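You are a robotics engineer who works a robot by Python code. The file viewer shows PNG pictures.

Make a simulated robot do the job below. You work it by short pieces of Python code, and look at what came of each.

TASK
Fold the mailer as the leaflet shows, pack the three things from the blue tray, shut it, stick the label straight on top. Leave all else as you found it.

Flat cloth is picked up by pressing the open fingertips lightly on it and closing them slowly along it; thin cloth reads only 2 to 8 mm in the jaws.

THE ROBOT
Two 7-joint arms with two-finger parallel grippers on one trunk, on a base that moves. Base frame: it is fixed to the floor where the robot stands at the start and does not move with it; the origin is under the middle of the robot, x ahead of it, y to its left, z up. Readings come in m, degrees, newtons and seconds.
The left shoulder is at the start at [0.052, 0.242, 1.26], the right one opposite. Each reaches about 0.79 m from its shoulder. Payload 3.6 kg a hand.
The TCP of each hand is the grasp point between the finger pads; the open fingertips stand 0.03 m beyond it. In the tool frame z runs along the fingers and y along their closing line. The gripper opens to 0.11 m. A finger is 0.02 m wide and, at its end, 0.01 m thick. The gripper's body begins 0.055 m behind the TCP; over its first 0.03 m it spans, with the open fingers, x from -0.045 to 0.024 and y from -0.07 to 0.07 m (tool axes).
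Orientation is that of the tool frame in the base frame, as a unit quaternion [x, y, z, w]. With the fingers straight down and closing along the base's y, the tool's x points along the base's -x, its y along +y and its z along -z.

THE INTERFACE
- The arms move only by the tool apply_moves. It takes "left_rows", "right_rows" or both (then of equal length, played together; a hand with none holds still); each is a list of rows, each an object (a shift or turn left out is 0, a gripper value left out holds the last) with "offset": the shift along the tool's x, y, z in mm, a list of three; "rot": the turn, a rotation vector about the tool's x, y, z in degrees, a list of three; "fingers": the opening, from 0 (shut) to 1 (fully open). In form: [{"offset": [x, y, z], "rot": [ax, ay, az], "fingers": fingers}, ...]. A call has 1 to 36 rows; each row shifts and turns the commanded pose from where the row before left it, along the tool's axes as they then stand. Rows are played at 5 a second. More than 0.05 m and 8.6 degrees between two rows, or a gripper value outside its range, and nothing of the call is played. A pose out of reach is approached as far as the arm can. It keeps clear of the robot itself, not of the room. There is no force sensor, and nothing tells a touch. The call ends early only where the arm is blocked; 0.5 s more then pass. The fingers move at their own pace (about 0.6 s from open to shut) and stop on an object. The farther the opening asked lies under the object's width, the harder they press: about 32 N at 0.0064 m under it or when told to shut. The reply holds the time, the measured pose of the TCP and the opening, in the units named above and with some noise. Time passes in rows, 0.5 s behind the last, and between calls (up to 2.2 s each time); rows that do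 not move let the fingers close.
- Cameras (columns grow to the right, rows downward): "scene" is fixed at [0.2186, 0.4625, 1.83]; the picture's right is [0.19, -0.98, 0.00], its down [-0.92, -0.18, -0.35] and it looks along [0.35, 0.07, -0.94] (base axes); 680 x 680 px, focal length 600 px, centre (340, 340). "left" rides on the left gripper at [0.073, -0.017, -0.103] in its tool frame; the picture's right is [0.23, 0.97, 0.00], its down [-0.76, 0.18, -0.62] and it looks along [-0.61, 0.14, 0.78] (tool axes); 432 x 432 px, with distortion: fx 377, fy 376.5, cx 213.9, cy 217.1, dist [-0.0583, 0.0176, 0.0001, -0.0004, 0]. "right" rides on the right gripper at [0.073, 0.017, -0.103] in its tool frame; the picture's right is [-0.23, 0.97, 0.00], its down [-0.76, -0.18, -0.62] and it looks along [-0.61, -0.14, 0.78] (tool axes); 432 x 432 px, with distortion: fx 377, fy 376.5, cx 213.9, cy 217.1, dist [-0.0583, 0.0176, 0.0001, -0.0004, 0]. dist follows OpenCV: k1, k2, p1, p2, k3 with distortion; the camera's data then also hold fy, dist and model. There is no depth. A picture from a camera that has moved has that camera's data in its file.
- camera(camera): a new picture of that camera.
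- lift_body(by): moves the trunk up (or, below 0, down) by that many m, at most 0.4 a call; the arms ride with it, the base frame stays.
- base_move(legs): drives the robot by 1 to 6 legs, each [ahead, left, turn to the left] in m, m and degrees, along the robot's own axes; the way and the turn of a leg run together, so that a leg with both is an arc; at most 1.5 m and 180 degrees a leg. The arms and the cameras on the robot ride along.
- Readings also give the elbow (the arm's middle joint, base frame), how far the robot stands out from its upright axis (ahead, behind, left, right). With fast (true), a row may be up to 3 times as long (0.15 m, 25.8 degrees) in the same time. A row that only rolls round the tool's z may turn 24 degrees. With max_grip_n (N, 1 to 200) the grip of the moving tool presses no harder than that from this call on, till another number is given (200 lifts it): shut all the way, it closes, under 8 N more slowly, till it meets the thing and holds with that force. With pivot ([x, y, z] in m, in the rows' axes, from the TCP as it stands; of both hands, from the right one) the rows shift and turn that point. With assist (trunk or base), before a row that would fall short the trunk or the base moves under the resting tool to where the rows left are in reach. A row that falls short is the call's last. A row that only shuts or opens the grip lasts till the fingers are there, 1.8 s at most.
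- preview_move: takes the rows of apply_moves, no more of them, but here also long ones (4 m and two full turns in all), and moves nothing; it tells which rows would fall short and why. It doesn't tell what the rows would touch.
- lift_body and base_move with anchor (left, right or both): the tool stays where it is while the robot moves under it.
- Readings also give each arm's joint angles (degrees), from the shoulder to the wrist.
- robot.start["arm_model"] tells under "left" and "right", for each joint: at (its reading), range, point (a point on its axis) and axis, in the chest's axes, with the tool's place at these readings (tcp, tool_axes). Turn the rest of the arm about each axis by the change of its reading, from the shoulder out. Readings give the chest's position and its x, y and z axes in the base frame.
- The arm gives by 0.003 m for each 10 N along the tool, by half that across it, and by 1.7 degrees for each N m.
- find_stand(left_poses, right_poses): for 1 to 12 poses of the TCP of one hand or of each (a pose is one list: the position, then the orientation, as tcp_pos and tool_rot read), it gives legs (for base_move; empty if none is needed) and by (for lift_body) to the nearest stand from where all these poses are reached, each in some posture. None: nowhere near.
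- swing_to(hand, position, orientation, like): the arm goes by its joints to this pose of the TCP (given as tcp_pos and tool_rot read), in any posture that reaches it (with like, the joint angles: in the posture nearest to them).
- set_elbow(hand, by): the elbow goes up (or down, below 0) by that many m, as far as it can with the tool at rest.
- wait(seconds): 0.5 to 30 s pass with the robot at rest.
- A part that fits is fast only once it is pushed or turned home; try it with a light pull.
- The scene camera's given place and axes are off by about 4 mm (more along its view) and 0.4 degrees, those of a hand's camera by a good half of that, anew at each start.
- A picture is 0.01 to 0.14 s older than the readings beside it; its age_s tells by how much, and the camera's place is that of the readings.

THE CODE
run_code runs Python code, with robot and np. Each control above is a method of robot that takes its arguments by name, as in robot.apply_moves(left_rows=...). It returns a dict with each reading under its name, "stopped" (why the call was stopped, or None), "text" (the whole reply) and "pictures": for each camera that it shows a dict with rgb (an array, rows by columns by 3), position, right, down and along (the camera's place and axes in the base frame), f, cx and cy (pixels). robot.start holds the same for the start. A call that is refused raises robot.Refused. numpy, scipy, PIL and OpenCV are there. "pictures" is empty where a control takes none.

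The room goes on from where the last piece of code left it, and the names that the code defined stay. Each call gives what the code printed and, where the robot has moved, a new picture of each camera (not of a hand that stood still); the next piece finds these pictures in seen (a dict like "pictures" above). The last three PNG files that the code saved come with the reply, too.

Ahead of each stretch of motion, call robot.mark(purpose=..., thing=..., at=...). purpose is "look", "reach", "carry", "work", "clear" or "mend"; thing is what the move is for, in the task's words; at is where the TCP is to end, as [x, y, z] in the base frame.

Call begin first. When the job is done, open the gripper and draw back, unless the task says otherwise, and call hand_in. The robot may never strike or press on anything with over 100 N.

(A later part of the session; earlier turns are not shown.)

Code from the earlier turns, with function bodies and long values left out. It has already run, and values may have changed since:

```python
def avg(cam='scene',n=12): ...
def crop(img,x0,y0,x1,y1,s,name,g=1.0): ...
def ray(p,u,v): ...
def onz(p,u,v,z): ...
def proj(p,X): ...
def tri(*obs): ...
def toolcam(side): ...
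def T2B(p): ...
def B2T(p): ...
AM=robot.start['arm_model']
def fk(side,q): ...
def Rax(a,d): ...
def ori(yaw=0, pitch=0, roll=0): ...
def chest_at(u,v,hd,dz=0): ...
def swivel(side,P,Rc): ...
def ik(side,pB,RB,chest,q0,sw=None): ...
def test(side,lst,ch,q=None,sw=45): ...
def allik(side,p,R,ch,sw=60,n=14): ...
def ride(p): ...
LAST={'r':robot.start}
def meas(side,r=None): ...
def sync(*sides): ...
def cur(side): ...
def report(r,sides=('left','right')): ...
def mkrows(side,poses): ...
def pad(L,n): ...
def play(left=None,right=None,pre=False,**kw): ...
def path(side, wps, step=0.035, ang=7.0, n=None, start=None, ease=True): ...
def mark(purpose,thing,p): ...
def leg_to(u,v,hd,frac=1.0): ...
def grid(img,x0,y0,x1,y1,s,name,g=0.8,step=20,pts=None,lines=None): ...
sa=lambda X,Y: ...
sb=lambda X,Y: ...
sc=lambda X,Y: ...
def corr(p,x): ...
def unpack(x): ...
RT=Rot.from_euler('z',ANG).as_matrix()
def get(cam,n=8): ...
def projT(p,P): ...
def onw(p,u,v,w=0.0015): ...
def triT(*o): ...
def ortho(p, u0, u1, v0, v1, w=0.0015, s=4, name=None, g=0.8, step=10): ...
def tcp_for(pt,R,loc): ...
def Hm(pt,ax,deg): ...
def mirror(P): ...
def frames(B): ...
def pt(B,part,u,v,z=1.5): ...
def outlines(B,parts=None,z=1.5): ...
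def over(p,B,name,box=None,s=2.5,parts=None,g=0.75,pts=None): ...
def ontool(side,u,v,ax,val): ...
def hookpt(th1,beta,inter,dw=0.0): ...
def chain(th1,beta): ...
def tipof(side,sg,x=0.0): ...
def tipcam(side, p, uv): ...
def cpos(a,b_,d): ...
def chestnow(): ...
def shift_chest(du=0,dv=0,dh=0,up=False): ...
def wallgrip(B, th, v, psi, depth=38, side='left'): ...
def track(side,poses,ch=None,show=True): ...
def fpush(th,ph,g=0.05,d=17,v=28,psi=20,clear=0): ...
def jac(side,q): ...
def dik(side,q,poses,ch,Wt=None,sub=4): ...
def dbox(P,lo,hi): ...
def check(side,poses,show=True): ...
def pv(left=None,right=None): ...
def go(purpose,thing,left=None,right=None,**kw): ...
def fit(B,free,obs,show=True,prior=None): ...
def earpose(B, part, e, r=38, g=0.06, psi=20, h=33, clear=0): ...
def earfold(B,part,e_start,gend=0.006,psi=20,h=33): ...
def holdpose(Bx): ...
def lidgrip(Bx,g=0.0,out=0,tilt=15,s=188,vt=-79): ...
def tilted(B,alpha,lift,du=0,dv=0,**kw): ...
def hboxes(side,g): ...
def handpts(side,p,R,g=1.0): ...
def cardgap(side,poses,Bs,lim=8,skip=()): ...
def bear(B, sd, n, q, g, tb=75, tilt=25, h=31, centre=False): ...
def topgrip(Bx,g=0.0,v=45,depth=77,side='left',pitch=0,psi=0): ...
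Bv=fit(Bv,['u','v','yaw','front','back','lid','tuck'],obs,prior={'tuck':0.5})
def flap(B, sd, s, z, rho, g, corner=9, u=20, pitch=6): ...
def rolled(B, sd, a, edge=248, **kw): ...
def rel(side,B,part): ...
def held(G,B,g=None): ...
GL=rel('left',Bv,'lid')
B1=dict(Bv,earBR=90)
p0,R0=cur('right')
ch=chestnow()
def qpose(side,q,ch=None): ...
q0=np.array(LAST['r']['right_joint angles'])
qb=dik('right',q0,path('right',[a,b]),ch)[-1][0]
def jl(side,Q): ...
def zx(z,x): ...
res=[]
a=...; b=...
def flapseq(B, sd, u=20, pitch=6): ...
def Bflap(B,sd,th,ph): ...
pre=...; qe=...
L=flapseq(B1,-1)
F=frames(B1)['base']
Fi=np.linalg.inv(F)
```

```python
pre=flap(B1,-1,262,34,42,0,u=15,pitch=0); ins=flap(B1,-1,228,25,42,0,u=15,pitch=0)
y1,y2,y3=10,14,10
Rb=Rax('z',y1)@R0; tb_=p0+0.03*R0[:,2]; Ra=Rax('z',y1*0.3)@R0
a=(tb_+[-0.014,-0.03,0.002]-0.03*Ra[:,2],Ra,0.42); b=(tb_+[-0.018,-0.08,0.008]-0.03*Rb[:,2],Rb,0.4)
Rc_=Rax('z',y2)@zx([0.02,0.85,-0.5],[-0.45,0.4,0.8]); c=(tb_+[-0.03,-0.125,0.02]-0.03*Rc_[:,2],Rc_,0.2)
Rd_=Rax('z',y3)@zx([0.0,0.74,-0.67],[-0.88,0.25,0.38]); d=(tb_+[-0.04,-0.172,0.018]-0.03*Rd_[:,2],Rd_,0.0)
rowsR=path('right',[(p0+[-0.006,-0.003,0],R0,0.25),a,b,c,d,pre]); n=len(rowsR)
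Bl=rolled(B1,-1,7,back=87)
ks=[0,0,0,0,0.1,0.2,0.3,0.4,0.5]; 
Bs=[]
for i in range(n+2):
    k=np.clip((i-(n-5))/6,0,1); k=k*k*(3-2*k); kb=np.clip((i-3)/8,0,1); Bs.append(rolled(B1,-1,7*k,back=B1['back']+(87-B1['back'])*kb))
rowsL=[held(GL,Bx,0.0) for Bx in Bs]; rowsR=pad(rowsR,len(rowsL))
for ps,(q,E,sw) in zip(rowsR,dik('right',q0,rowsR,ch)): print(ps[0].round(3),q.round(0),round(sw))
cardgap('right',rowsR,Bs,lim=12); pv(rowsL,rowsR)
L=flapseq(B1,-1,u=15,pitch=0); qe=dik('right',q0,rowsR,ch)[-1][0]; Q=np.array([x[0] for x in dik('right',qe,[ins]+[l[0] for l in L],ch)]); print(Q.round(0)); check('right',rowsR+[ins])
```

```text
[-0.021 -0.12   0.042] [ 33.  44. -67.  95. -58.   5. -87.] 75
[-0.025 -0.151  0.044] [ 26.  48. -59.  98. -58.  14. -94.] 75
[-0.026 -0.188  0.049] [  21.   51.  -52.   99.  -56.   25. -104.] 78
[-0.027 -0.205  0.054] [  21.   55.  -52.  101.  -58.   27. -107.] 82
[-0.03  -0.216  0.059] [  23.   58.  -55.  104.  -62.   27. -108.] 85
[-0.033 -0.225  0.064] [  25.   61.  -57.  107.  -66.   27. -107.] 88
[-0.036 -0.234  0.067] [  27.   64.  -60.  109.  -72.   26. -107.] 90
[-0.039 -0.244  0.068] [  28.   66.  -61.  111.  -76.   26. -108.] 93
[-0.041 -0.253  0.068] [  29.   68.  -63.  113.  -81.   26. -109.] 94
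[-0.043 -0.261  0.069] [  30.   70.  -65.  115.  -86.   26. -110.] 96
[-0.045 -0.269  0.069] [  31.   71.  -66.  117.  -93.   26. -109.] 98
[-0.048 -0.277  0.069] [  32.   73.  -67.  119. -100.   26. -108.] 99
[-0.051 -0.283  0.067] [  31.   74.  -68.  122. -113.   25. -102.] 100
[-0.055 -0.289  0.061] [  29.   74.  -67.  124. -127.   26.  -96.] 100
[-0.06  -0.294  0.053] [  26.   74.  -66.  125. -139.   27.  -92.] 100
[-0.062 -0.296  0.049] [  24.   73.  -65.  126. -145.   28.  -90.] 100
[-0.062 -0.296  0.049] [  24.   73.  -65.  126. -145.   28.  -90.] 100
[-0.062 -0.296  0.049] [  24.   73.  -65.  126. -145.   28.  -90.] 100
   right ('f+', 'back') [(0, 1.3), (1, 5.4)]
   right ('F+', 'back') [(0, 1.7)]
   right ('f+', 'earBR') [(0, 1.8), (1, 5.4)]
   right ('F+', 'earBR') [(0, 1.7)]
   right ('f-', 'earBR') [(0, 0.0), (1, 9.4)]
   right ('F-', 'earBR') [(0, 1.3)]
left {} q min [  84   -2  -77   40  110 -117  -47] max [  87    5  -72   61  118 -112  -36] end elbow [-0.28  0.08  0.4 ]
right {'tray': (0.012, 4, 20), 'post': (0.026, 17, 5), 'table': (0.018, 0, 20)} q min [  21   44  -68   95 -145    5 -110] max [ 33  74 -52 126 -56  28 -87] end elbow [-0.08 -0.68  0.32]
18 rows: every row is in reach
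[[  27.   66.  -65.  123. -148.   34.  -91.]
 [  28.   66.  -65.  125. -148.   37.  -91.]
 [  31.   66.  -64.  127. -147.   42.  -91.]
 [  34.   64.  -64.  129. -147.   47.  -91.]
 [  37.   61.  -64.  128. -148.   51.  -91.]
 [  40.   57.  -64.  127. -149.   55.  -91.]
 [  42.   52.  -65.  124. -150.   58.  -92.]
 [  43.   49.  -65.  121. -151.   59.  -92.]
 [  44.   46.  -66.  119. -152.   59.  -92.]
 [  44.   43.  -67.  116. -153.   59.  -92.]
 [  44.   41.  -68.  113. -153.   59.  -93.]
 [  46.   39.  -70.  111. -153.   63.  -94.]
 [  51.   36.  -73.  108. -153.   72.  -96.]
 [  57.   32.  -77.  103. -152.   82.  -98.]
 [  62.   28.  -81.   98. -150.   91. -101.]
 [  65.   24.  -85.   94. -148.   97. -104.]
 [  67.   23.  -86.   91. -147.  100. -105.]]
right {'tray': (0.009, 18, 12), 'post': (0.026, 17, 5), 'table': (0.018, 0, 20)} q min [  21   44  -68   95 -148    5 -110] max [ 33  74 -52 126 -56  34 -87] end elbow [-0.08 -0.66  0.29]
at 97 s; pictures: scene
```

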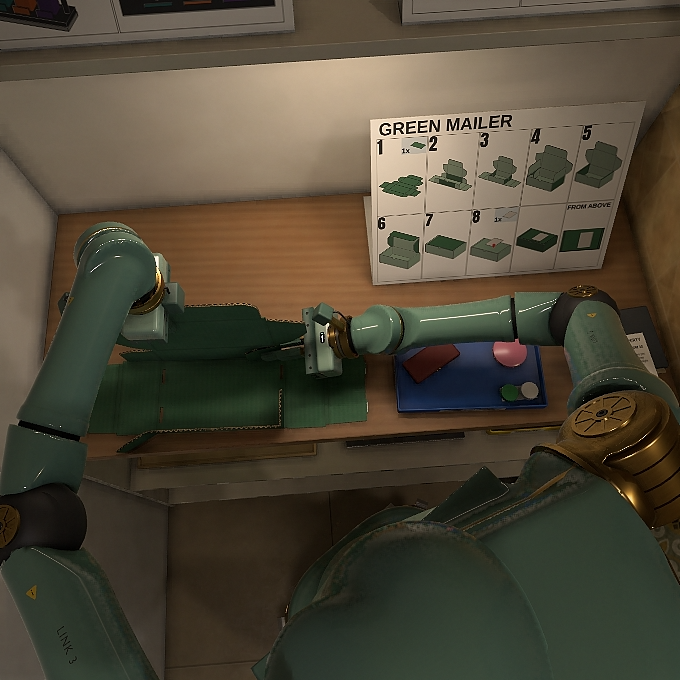

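```python
b=(tb_+[-0.018,-0.08,0.013]-0.03*Rb[:,2],Rb,0.4); c=(tb_+[-0.03,-0.122,0.024]-0.03*Rc_[:,2],Rc_,0.2); d=(tb_+[-0.04,-0.168,0.018]-0.03*Rd_[:,2],Rd_,0.0)
rowsR=pad(path('right',[(p0+[-0.006,-0.003,0],R0,0.25),a,b,c,d,pre]),len(rowsL))
cardgap('right',rowsR,Bs,lim=8)
r=go('reach','right side flap of the mailer',left=rowsL,right=rowsR)
pS=get('scene');pL=get('left');pR=get('right')
over(pS,Bl,'s.png');over(pR,Bl,'r.png',box=(0,0,432,432),s=2)
```

```text
right ('f+', 'back') [(0, 1.3), (1, 5.4)]
   right ('F+', 'back') [(0, 1.7)]
   right ('f+', 'earBR') [(0, 1.8), (1, 5.3)]
   right ('F+', 'earBR') [(0, 1.7)]
   right ('f-', 'earBR') [(0, 0.0)]
   right ('F-', 'earBR') [(0, 1.3)]
left {} q min [  84   -2  -77   40  110 -117  -47] max [  87    5  -72   61  118 -112  -36] end elbow [-0.28  0.08  0.4 ]
right {'tray': (0.012, 0, 10), 'post': (0.026, 15, 5), 'table': (0.018, 0, 20)} q min [  21   44  -69   95 -145    5 -108] max [ 33  74 -53 126 -56  28 -87] end elbow [-0.08 -0.68  0.33]
18 rows: every row is in reach
t 101.4 stopped: None
  left tcp [0.0023 0.0621 0.2273] err mm [-0.3 -0.   1.8] deg [0. 0. 0.] w 0.0023 elbow [-0.281  0.076  0.398] q [  88   -2  -72   39  118 -118  -47]
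  right tcp [-0.062  -0.2944  0.049 ] err mm [-0.1  1.8 -0.1] deg [ 0.3  0.2 -0.1] w 0.0 elbow [-0.077 -0.68   0.327] q [  27   74  -68  125 -144   27  -89]
at 101 s; pictures: scene, right, left, s.png, r.png
```

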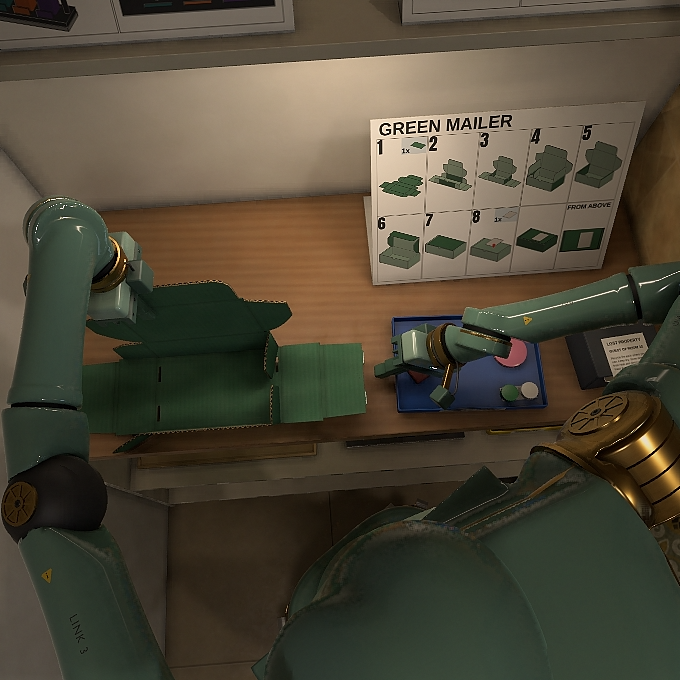

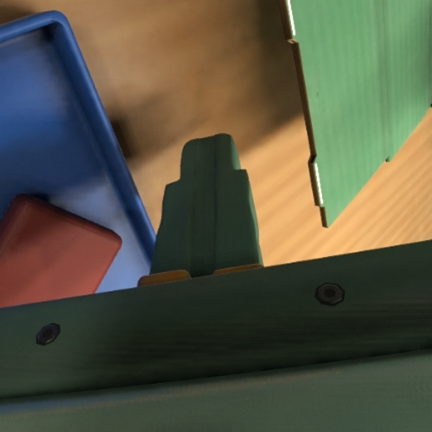

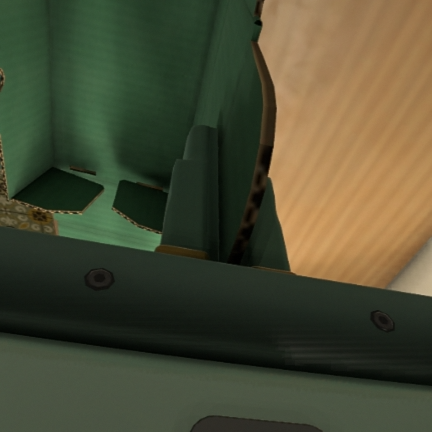

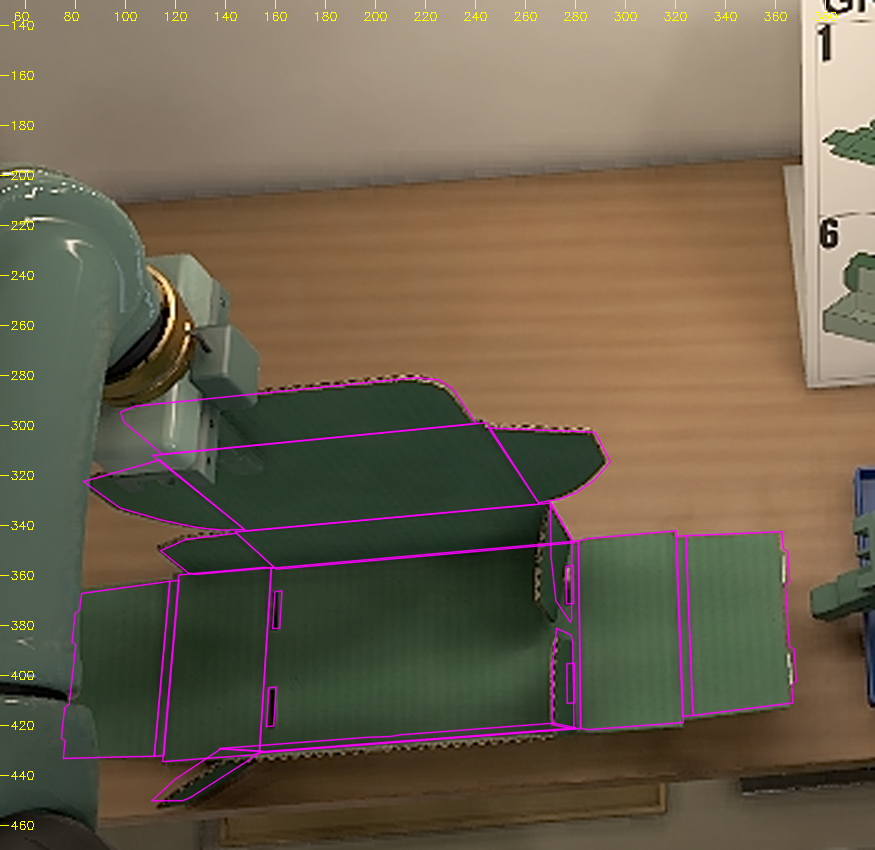

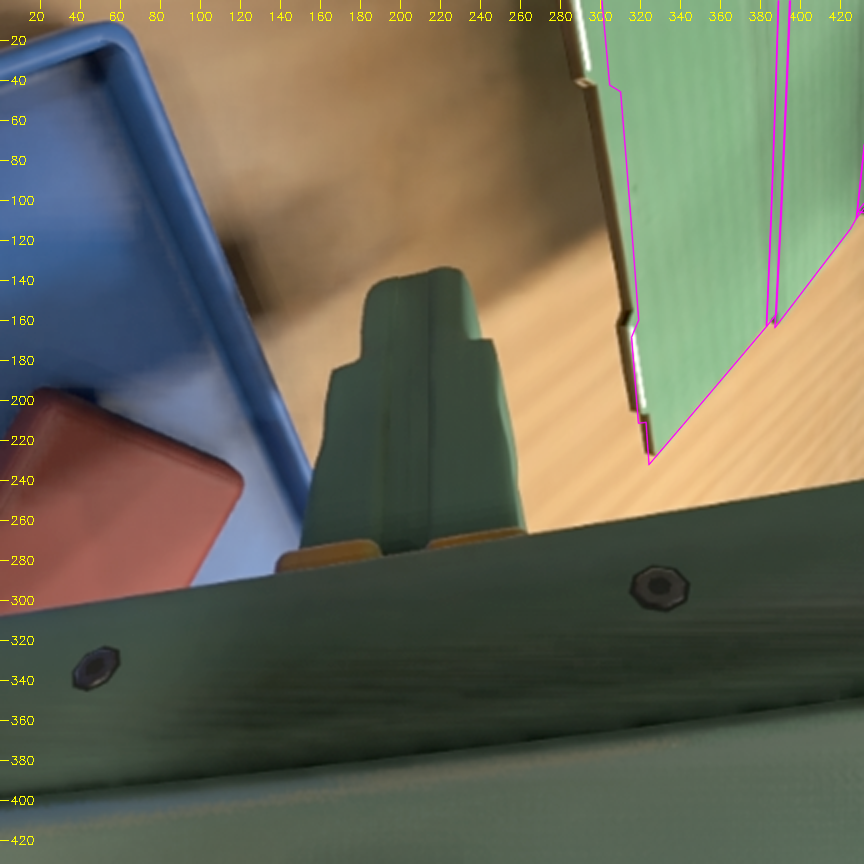

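```python
B2=dict(Bv,earBR=100,back=87)
L=flapseq(B2,-1,u=17,pitch=0); ins=flap(B2,-1,226,33,42,0,u=16,pitch=0)
rowsR=path('right',[ins]+[l[0] for l in L[:6]],step=0.018); n=len(rowsR); print(n)
Bs=[]
for i in range(n):
    k=np.clip((i-2)/5,0,1); k=k*k*(3-2*k); Bs.append(rolled(B2,-1,7*(1-k)))
rowsL=[held(GL,Bx,0.0) for Bx in Bs]
for ps,Bx in zip(rowsR,Bs): print(ps[0].round(3),round(ps[2],2),round(Bx['rol'],1))
r=go('work','right side flap of the mailer',left=rowsL,right=rowsR)
pS=get('scene');pL=get('left');pR=get('right'); Bx=Bflap(B2,-1,90,90)
over(pS,Bx,'s.png');over(pR,Bx,'r.png',box=(0,0,432,432),s=2);over(pL,Bx,'l.png',box=(0,0,432,432),s=2)
```

```text
11
[-0.062 -0.288  0.049] 0.0 -7.0
[-0.061 -0.272  0.048] 0.0 -7.0
[-0.059 -0.258  0.049] 0.0 -7.0
[-0.058 -0.25   0.065] 0.03 -6.3
[-0.058 -0.242  0.08 ] 0.09 -4.5
[-0.058 -0.231  0.093] 0.14 -2.5
[-0.057 -0.217  0.103] 0.22 -0.7
[-0.057 -0.201  0.109] 0.31 -0.0
[-0.056 -0.184  0.112] 0.39 -0.0
[-0.056 -0.169  0.112] 0.45 -0.0
[-0.056 -0.162  0.111] 0.47 -0.0
left {} q min [  86   -2  -77   39  112 -118  -47] max [  88   -1  -72   47  118 -115  -40] end elbow [-0.28  0.07  0.38]
right {'tray': (0.018, 1, 12), 'post': (0.032, 0, 5), 'table': (0.049, 1, 12)} q min [  28   53  -68  123 -149   29  -91] max [  45   72  -66  128 -146   56  -89] end elbow [-0.04 -0.58  0.27]
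11 rows: every row is in reach
t 103.9 stopped: None
  left tcp [0.0031 0.0373 0.2034] err mm [1.2 1.5 1.1] deg [-0.2  0.2 -0. ] w 0.0023 elbow [-0.284  0.074  0.383] q [  86   -2  -76   46  112 -116  -41]
  right tcp [-0.055  -0.1603  0.1124] err mm [0.8 2.  1. ] deg [0.  0.1 0. ] w 0.0516 elbow [-0.038 -0.574  0.271] q [  44   52  -67  123 -149   57  -91]
at 104 s; pictures: scene, right, left, s.png, r.png, l.png
```

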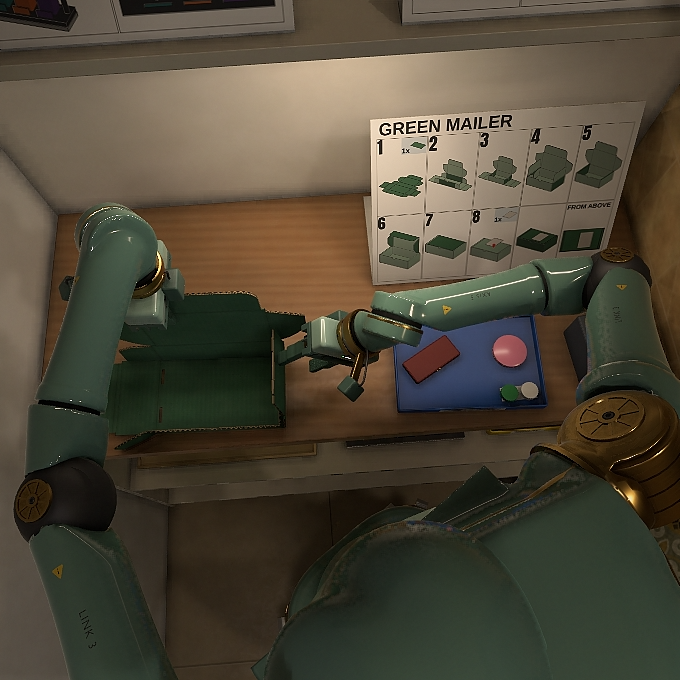

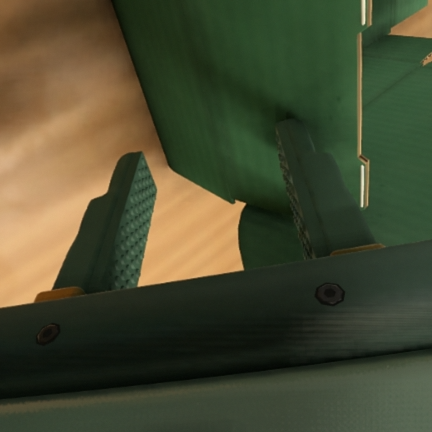

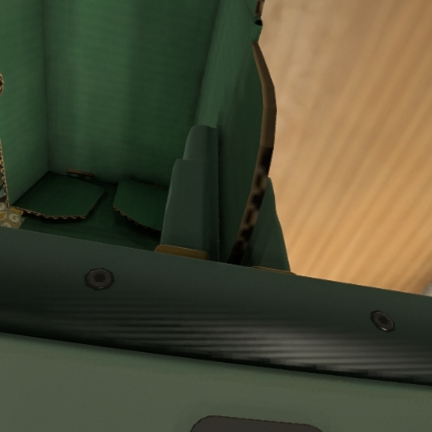

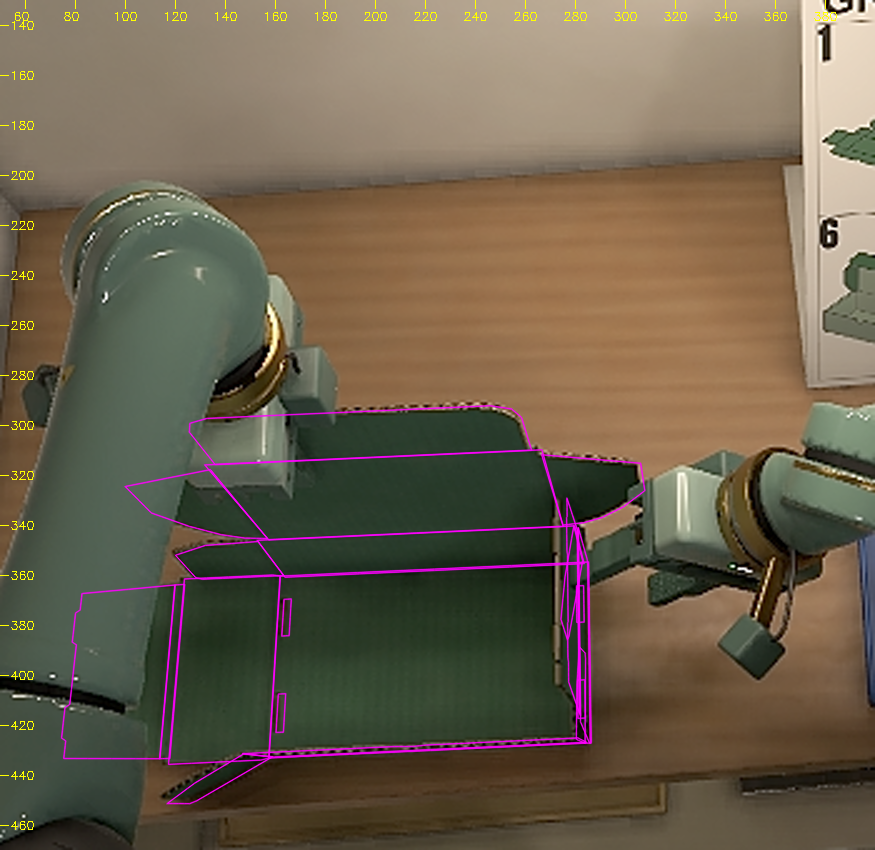

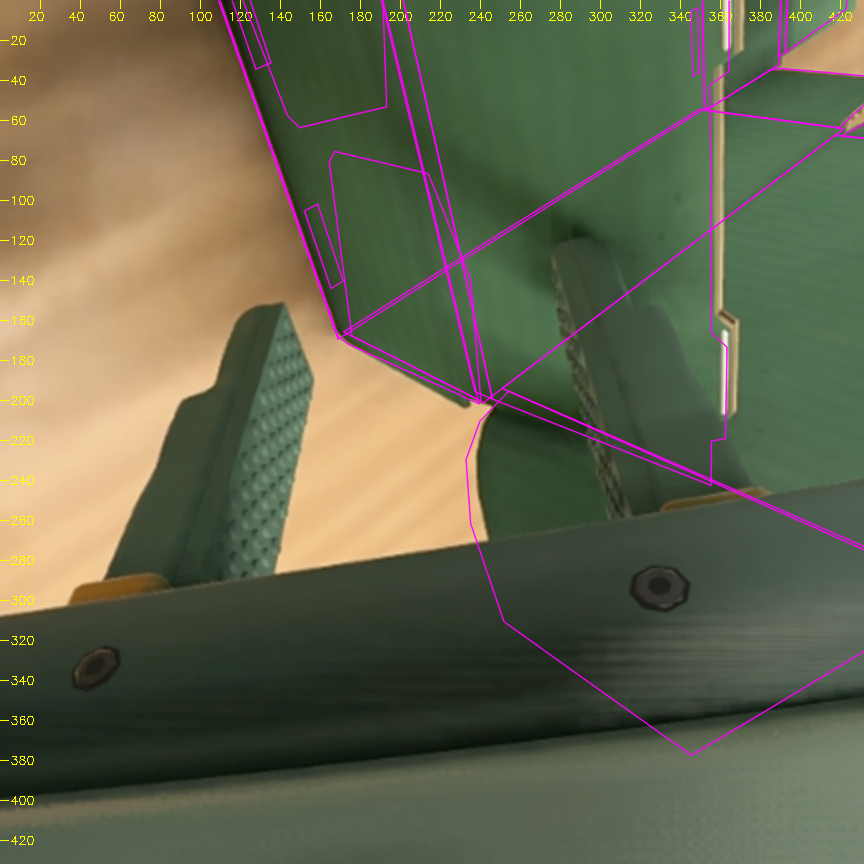

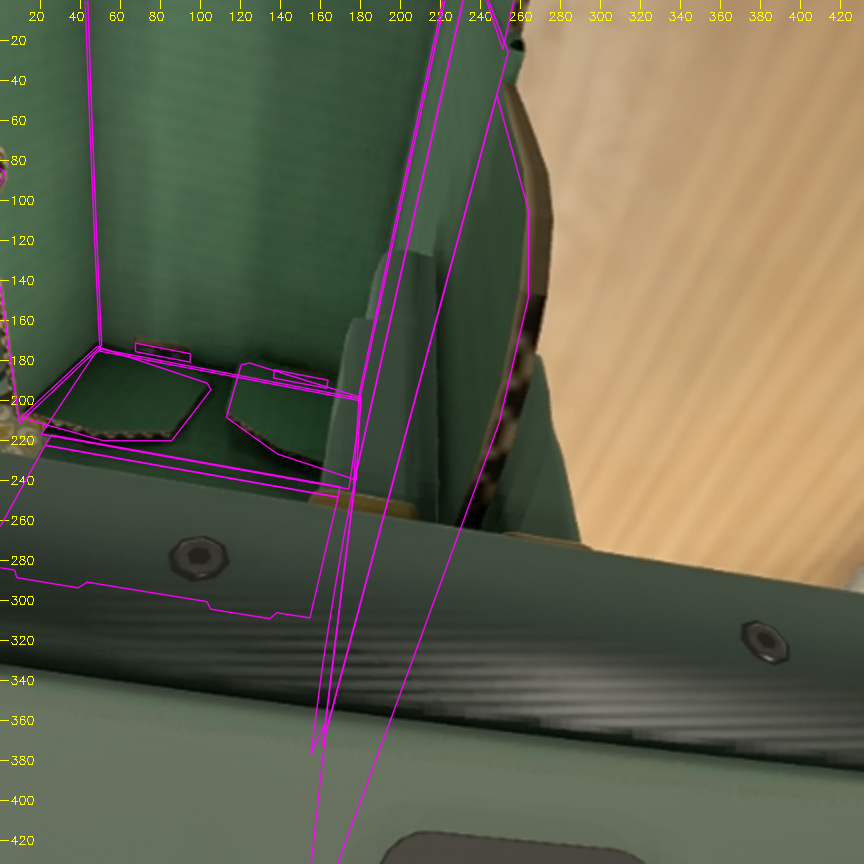

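```python
us=[17]*6+[16,14,10,5,0,-4,-8,-10,-10,-10]
L=[flapseq(B2,-1,u=us[i],pitch=0)[i] for i in range(16)]
rowsR=path('right',[l[0] for l in L[6:13]],step=0.014,ang=6); n=len(rowsR); print(n)
Bs=[dict(B2,back=87+2.3*np.clip((i-(n-7))/5,0,1)) for i in range(n)]
rowsL=[held(GL,Bx,0.0) for Bx in Bs]
r=go('work','inner panel of the right side wall',left=rowsL,right=rowsR)
B2=Bs[-1]
pS=get('scene');pL=get('left');pR=get('right'); Bx=Bflap(B2,-1,90,228)
over(pS,Bx,'s.png');over(pR,Bx,'r.png',box=(0,0,432,432),s=2);over(pL,Bx,'l.png',box=(0,0,432,432),s=2)
```

```text
10
left {} q min [  85   -2  -76   47  111 -115  -40] max [  86    2  -76   56  112 -114  -37] end elbow [-0.3   0.09  0.38]
right {} q min [  45   32  -79  107 -156   57  -95] max [  57   52  -67  123 -150   83  -90] end elbow [-0.02 -0.45  0.26]
10 rows: every row is in reach
t 106.4 stopped: None
  left tcp [-0.0058  0.0371  0.2055] err mm [0.5 1.1 3.2] deg [-0.   0.4 -0.2] w 0.0023 elbow [-0.293  0.093  0.38 ] q [  85    2  -76   55  111 -114  -38]
  right tcp [-0.0778 -0.1064  0.0612] err mm [1.4 0.1 1.5] deg [ 0.  -0.3  0. ] w 0.0391 elbow [-0.026 -0.452  0.261] q [  57   32  -80  106 -154   83  -94]
at 106 s; pictures: scene, right, left, s.png, r.png, l.png
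```

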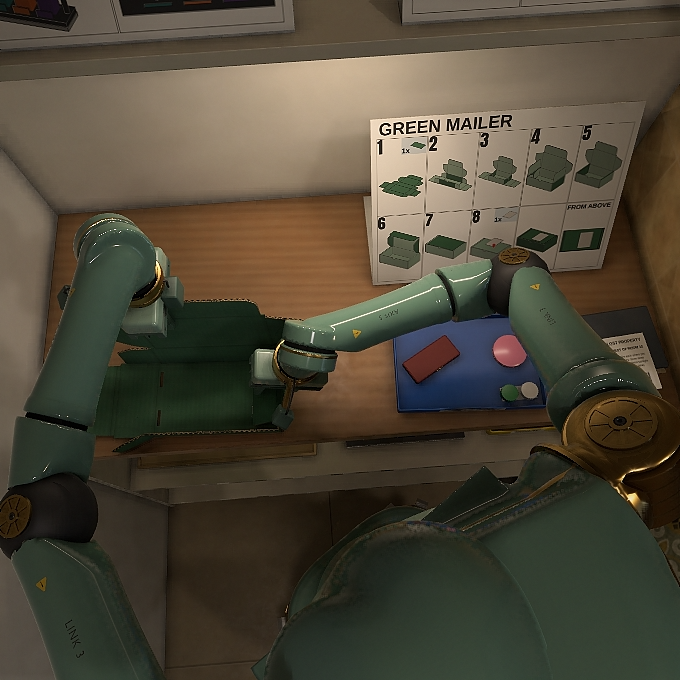

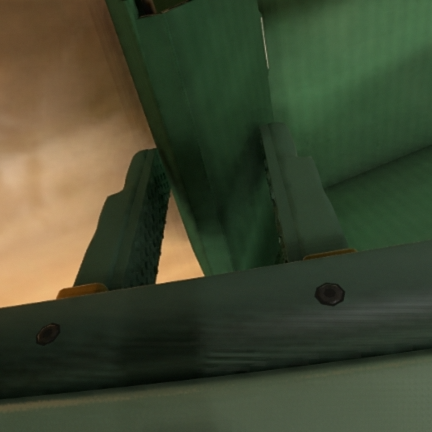

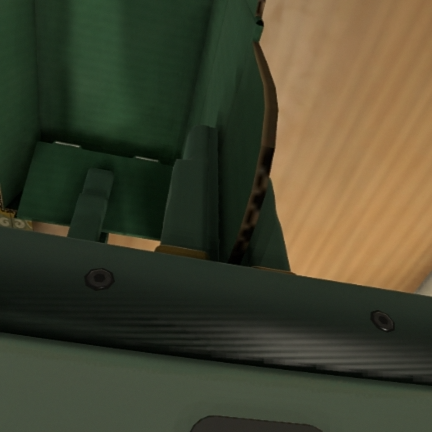

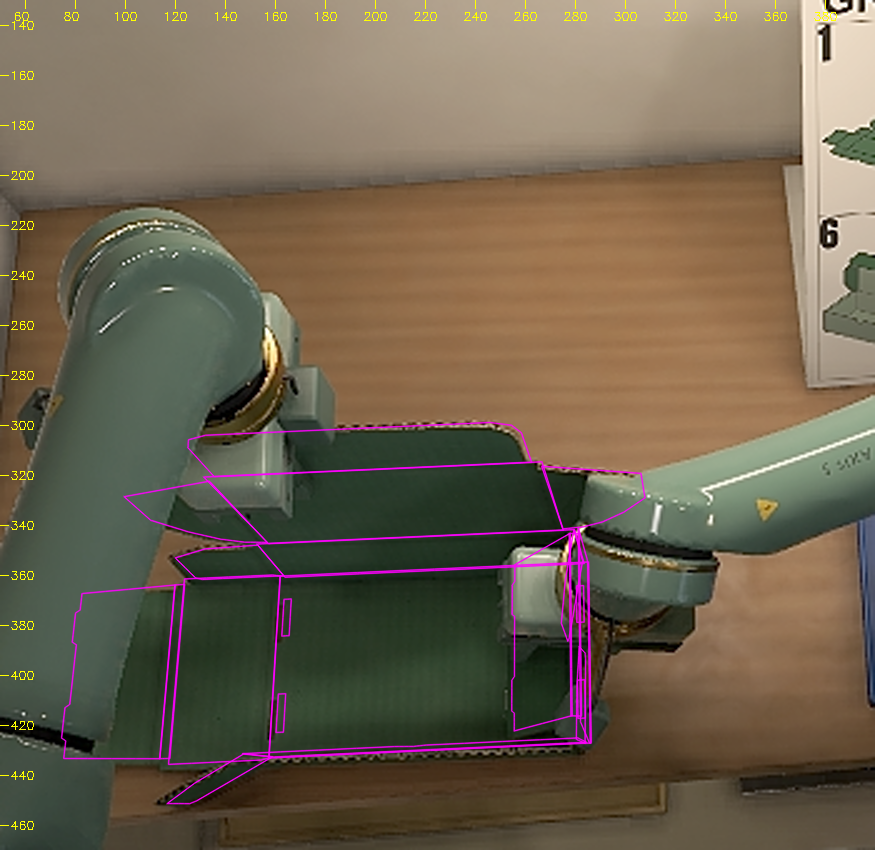

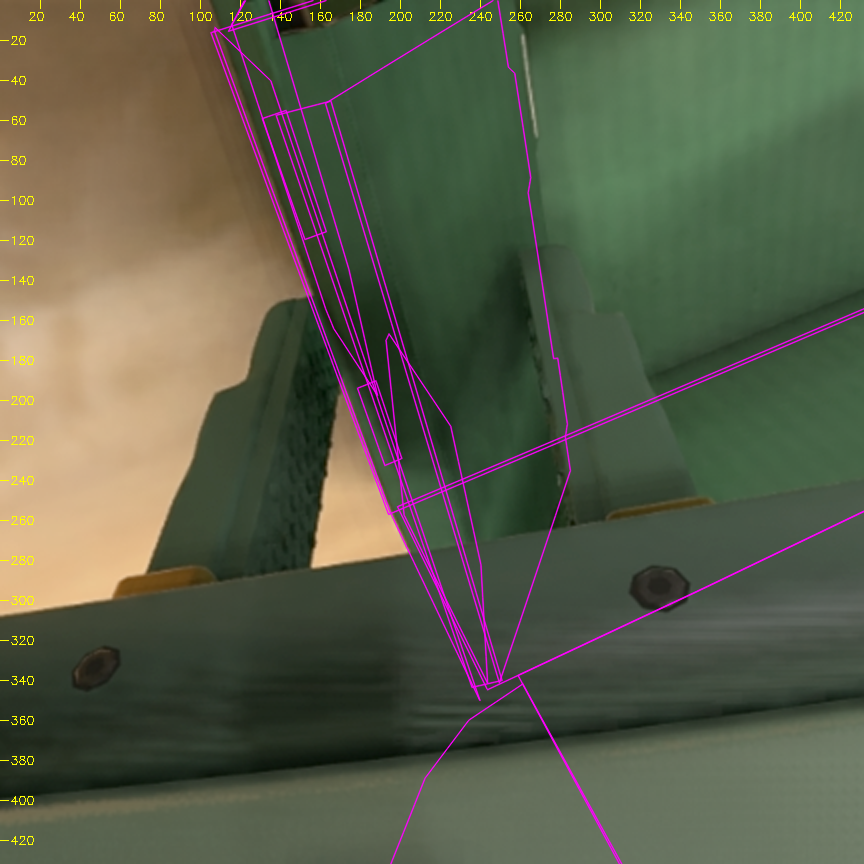

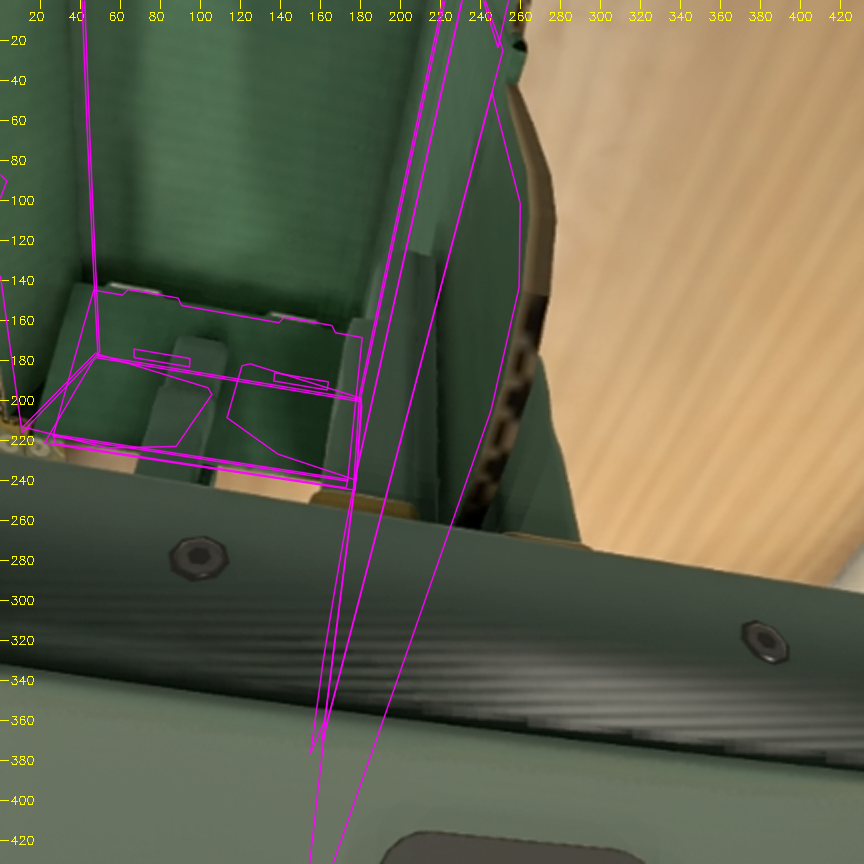

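```python
over(pS,None,'s.png',box=(100,320,310,460),s=5,g=0.55);over(pR,None,'r.png',box=(60,0,380,290),s=3,g=0.6);over(pL,None,'l.png',box=(0,0,240,260),s=4,g=0.55)
print(report(robot.wait(seconds=0.5)) if False else '')
```

```text
at 106 s; pictures: s.png, r.png, l.png
```

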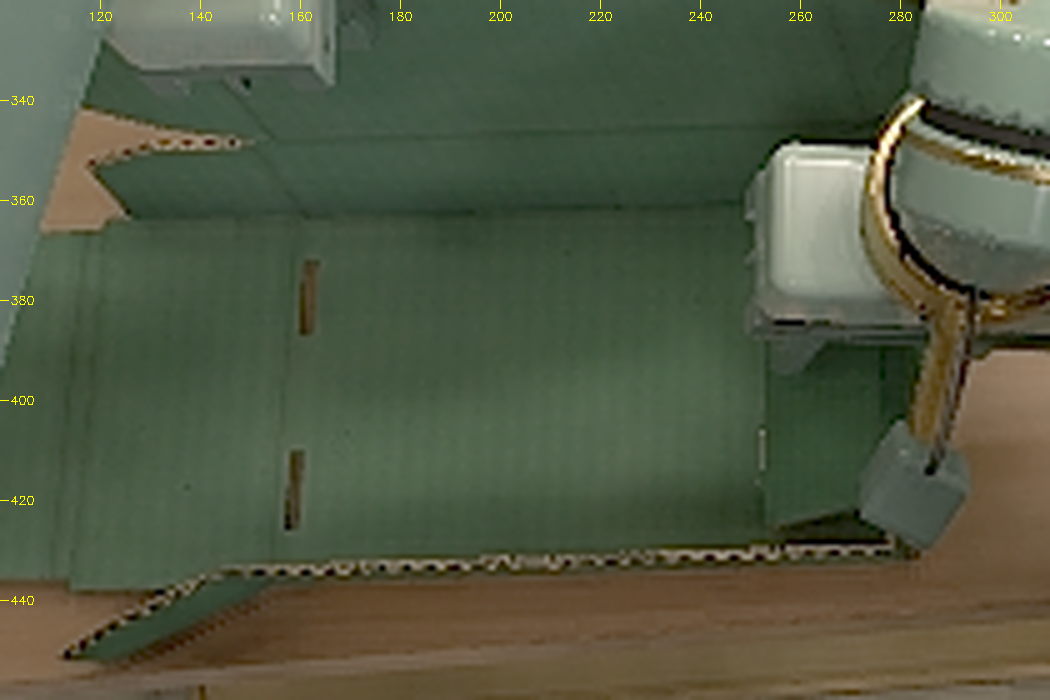

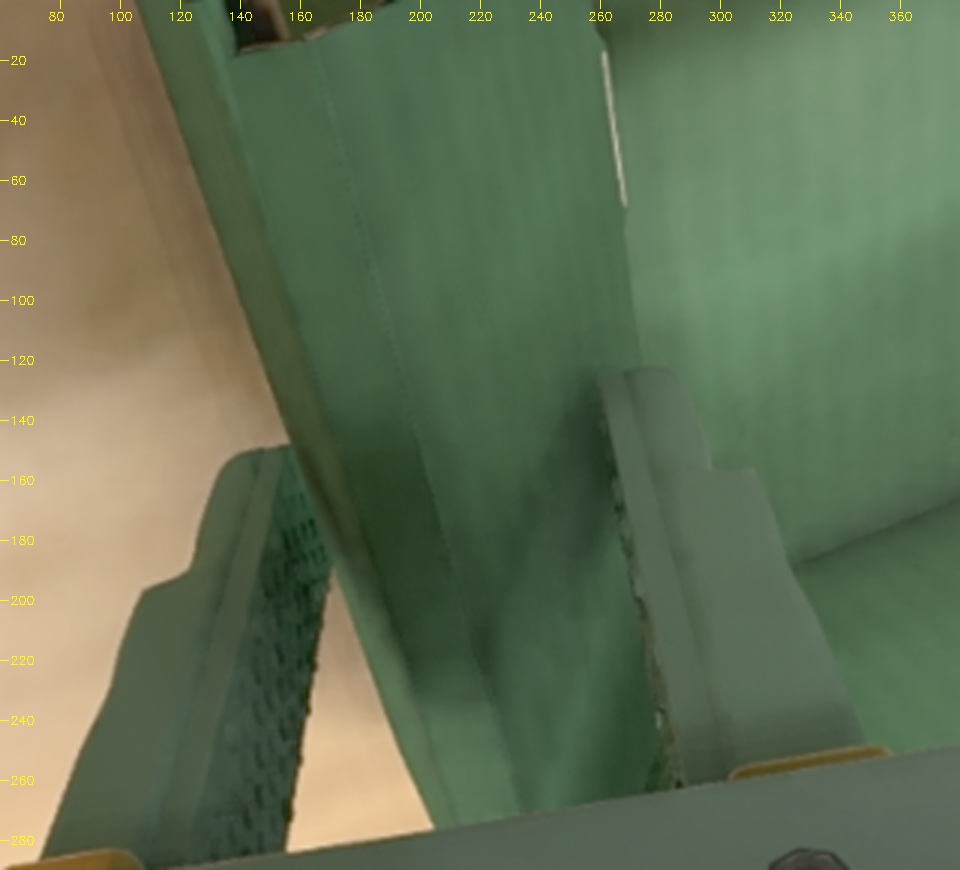

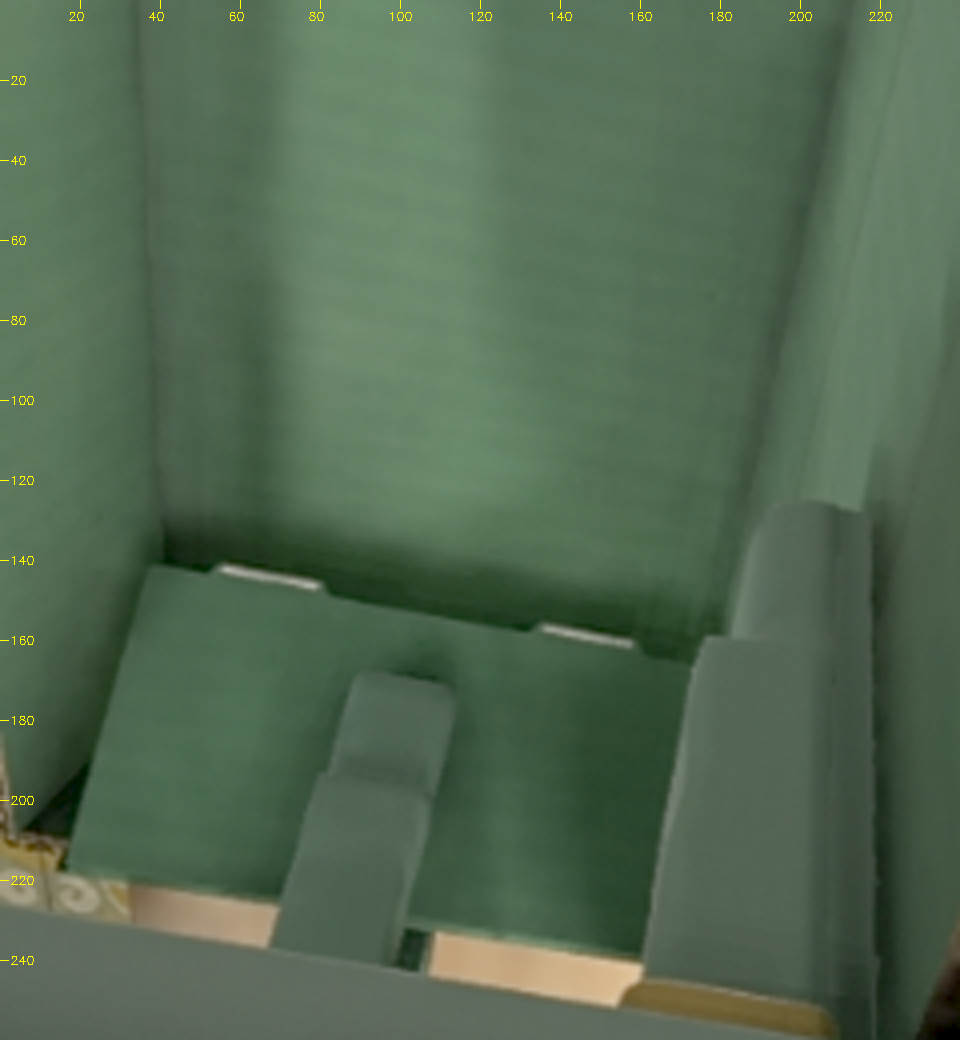

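```python
Bx=Bflap(B2,-1,90,228)
obs=[(pS,'base',(47,101.5),(162.3,372)),(pS,'base',(20.5,101.5),(161,387)),(pS,'base',(-20.5,101.5),(159.5,410)),(pS,'base',(-47,101.5),(158,425.5)),
(pL,'innR',(-44,-248,0),(55.5,142)),(pL,'innR',(-23,-248,0),(79.5,146.3)),(pL,'innR',(23,-248,0),(135.5,157)),(pL,'innR',(44,-248,0),(158.5,161)),(pL,'innR',(-58,-245,0),(38,141)),(pL,'innR',(-61.2,-180.7,0),(17,217.5)),
(pL,'base',((-63,-100),(-63,100)),(36,30)),(pL,'base',((-63,-100),(-63,100)),(41,130)),
(pR,'innR',(-44,-248,0),(261,17)),(pR,'innR',(-23,-248,0),(268,68)),(pR,'innR',(-61.2,-180.7,0),(163,13)),(pR,'spR',(-61.2,-174,0),(139,17)),
(pR,'base',((63,-100),(63,100)),(326,188)),(pR,'base',((63,-100),(63,100)),(378,167)),
(pS,'back',((130,-100),(130,100)),(170,347.7)),(pS,'back',((130,-100),(130,100)),(250,345.5)),
(pS,'front',((-129.7,-100,.75),(-129.7,100,.75)),(160,434)),(pS,'front',((-129.7,-100,.75),(-129.7,100,.75)),(260,430.3))]
Bx=fit(Bx,['u','v','yaw','back','front','outR','spR','innR','rol'],obs)
over(pR,Bx,'r.png',box=(60,0,380,290),s=3,g=0.6);over(pS,Bx,'s.png')
```

```text
{'u': -74.65, 'v': -2.81, 'yaw': -2.39, 'back': 86.48, 'front': 80.9, 'outR': 91.61, 'spR': 30.21, 'innR': 108.22, 'rol': 2.04} res [-0.2 -0.1  0.  -0.4 -0.2  0.   0.2  0.  -0.6 -0.5  0.5 -0.1 -1.8 -0.7 -0.9 -0.2 -0.8  0.7 -1.4 -2.3  1.   0.6 -0.4 -1.9  0.1  2.8  0.   0.9 -0.   0.  -1.1
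 -2.  -0.2  0.2 -0.5  0.4]
at 106 s; pictures: r.png, s.png
```

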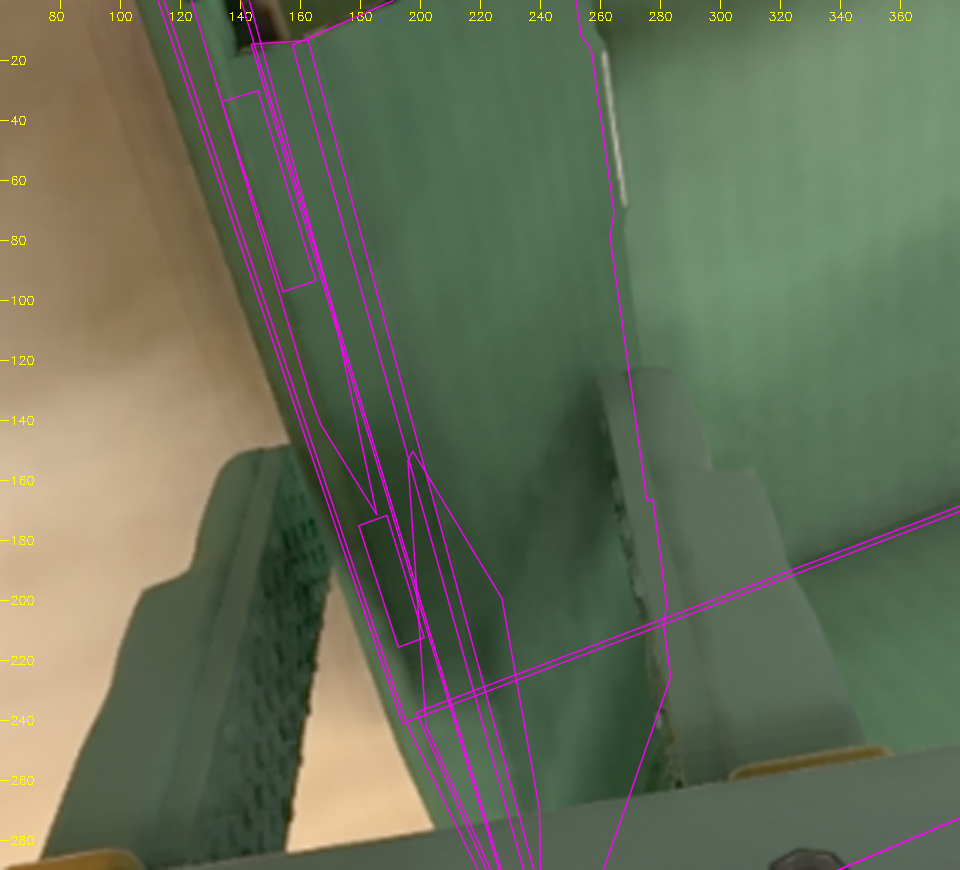

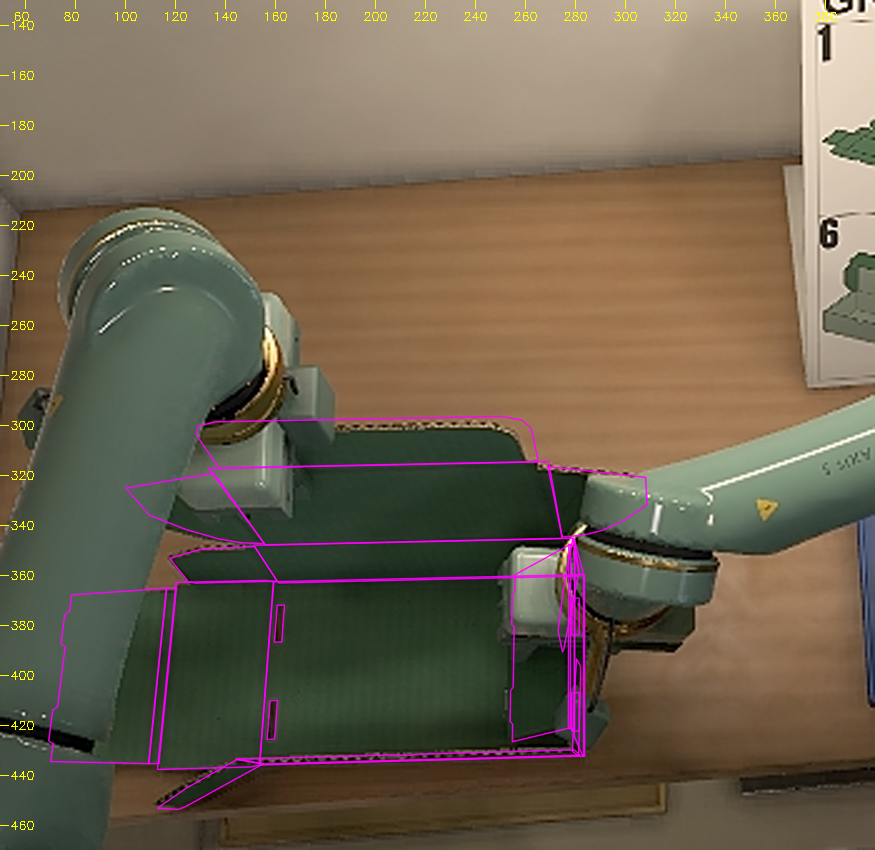

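```python
B3=dict(B2,u=-73.5,v=-5.8,yaw=-1.9,back=89.5)
W=[flap(B3,-1,80.5,29,12,26,0,-4,0),flap(B3,-1,90,20,6,17.5,0,-4,0),flap(B3,-1,97,15,2.5,11,0,-4,0),flap(B3,-1,100.2,13,1.5,7.8,0,-4,0)]
rowsR=path('right',W,step=0.008,ang=4.5); rowsR+=[rowsR[-1]]; n=len(rowsR)
pl=held(GL,dict(B3,v=B2['v'],yaw=B2['yaw']),0.0)
rowsL=pad(path('left',[pl],n=4),n)
for ps in rowsR: print(ps[0].round(4),round(ps[2]*110,1))
r=go('work','tabs of the right side wall',left=rowsL,right=rowsR)
pS=get('scene');pL=get('left');pR=get('right'); Bx=dict(B3,outR=90,spR=90,innR=90)
over(pS,Bx,'s.png');over(pR,None,'r.png',box=(60,0,380,290),s=3,g=0.6);over(pL,None,'l.png',box=(0,60,240,260),s=4,g=0.55)
```

```text
[-0.0797 -0.1058  0.0589] 33.9
[-0.0805 -0.1051  0.0567] 29.5
[-0.0808 -0.1053  0.0532] 24.1
[-0.0809 -0.1072  0.0483] 18.2
[-0.0809 -0.1091  0.0441] 11.9
[-0.081  -0.1105  0.0417] 7.8
[-0.081  -0.1105  0.0417] 7.8
left {} q min [  84    2  -77   56  111 -114  -37] max [  85    4  -76   59  111 -114  -36] end elbow [-0.3   0.1   0.37]
right {} q min [  58   22  -88   94 -153   85 -101] max [  65   31  -80  106 -149   98  -95] end elbow [-0.02 -0.39  0.28]
7 rows: every row is in reach
t 108.3 stopped: None
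  left tcp [-0.0129  0.0378  0.2053] err mm [-0.6  1.7  3. ] deg [ 0.4  0.  -0.2] w 0.0023 elbow [-0.299  0.101  0.377] q [  85    4  -77   58  111 -114  -36]
  right tcp [-0.0792 -0.1068  0.0513] err mm [1.8 3.7 9.6] deg [ 0.5 -0.4 -0.3] w 0.01 elbow [-0.015 -0.387  0.293] q [  68   22  -90   95 -146   96  -98]
at 108 s; pictures: scene, right, left, s.png, r.png, l.png
```

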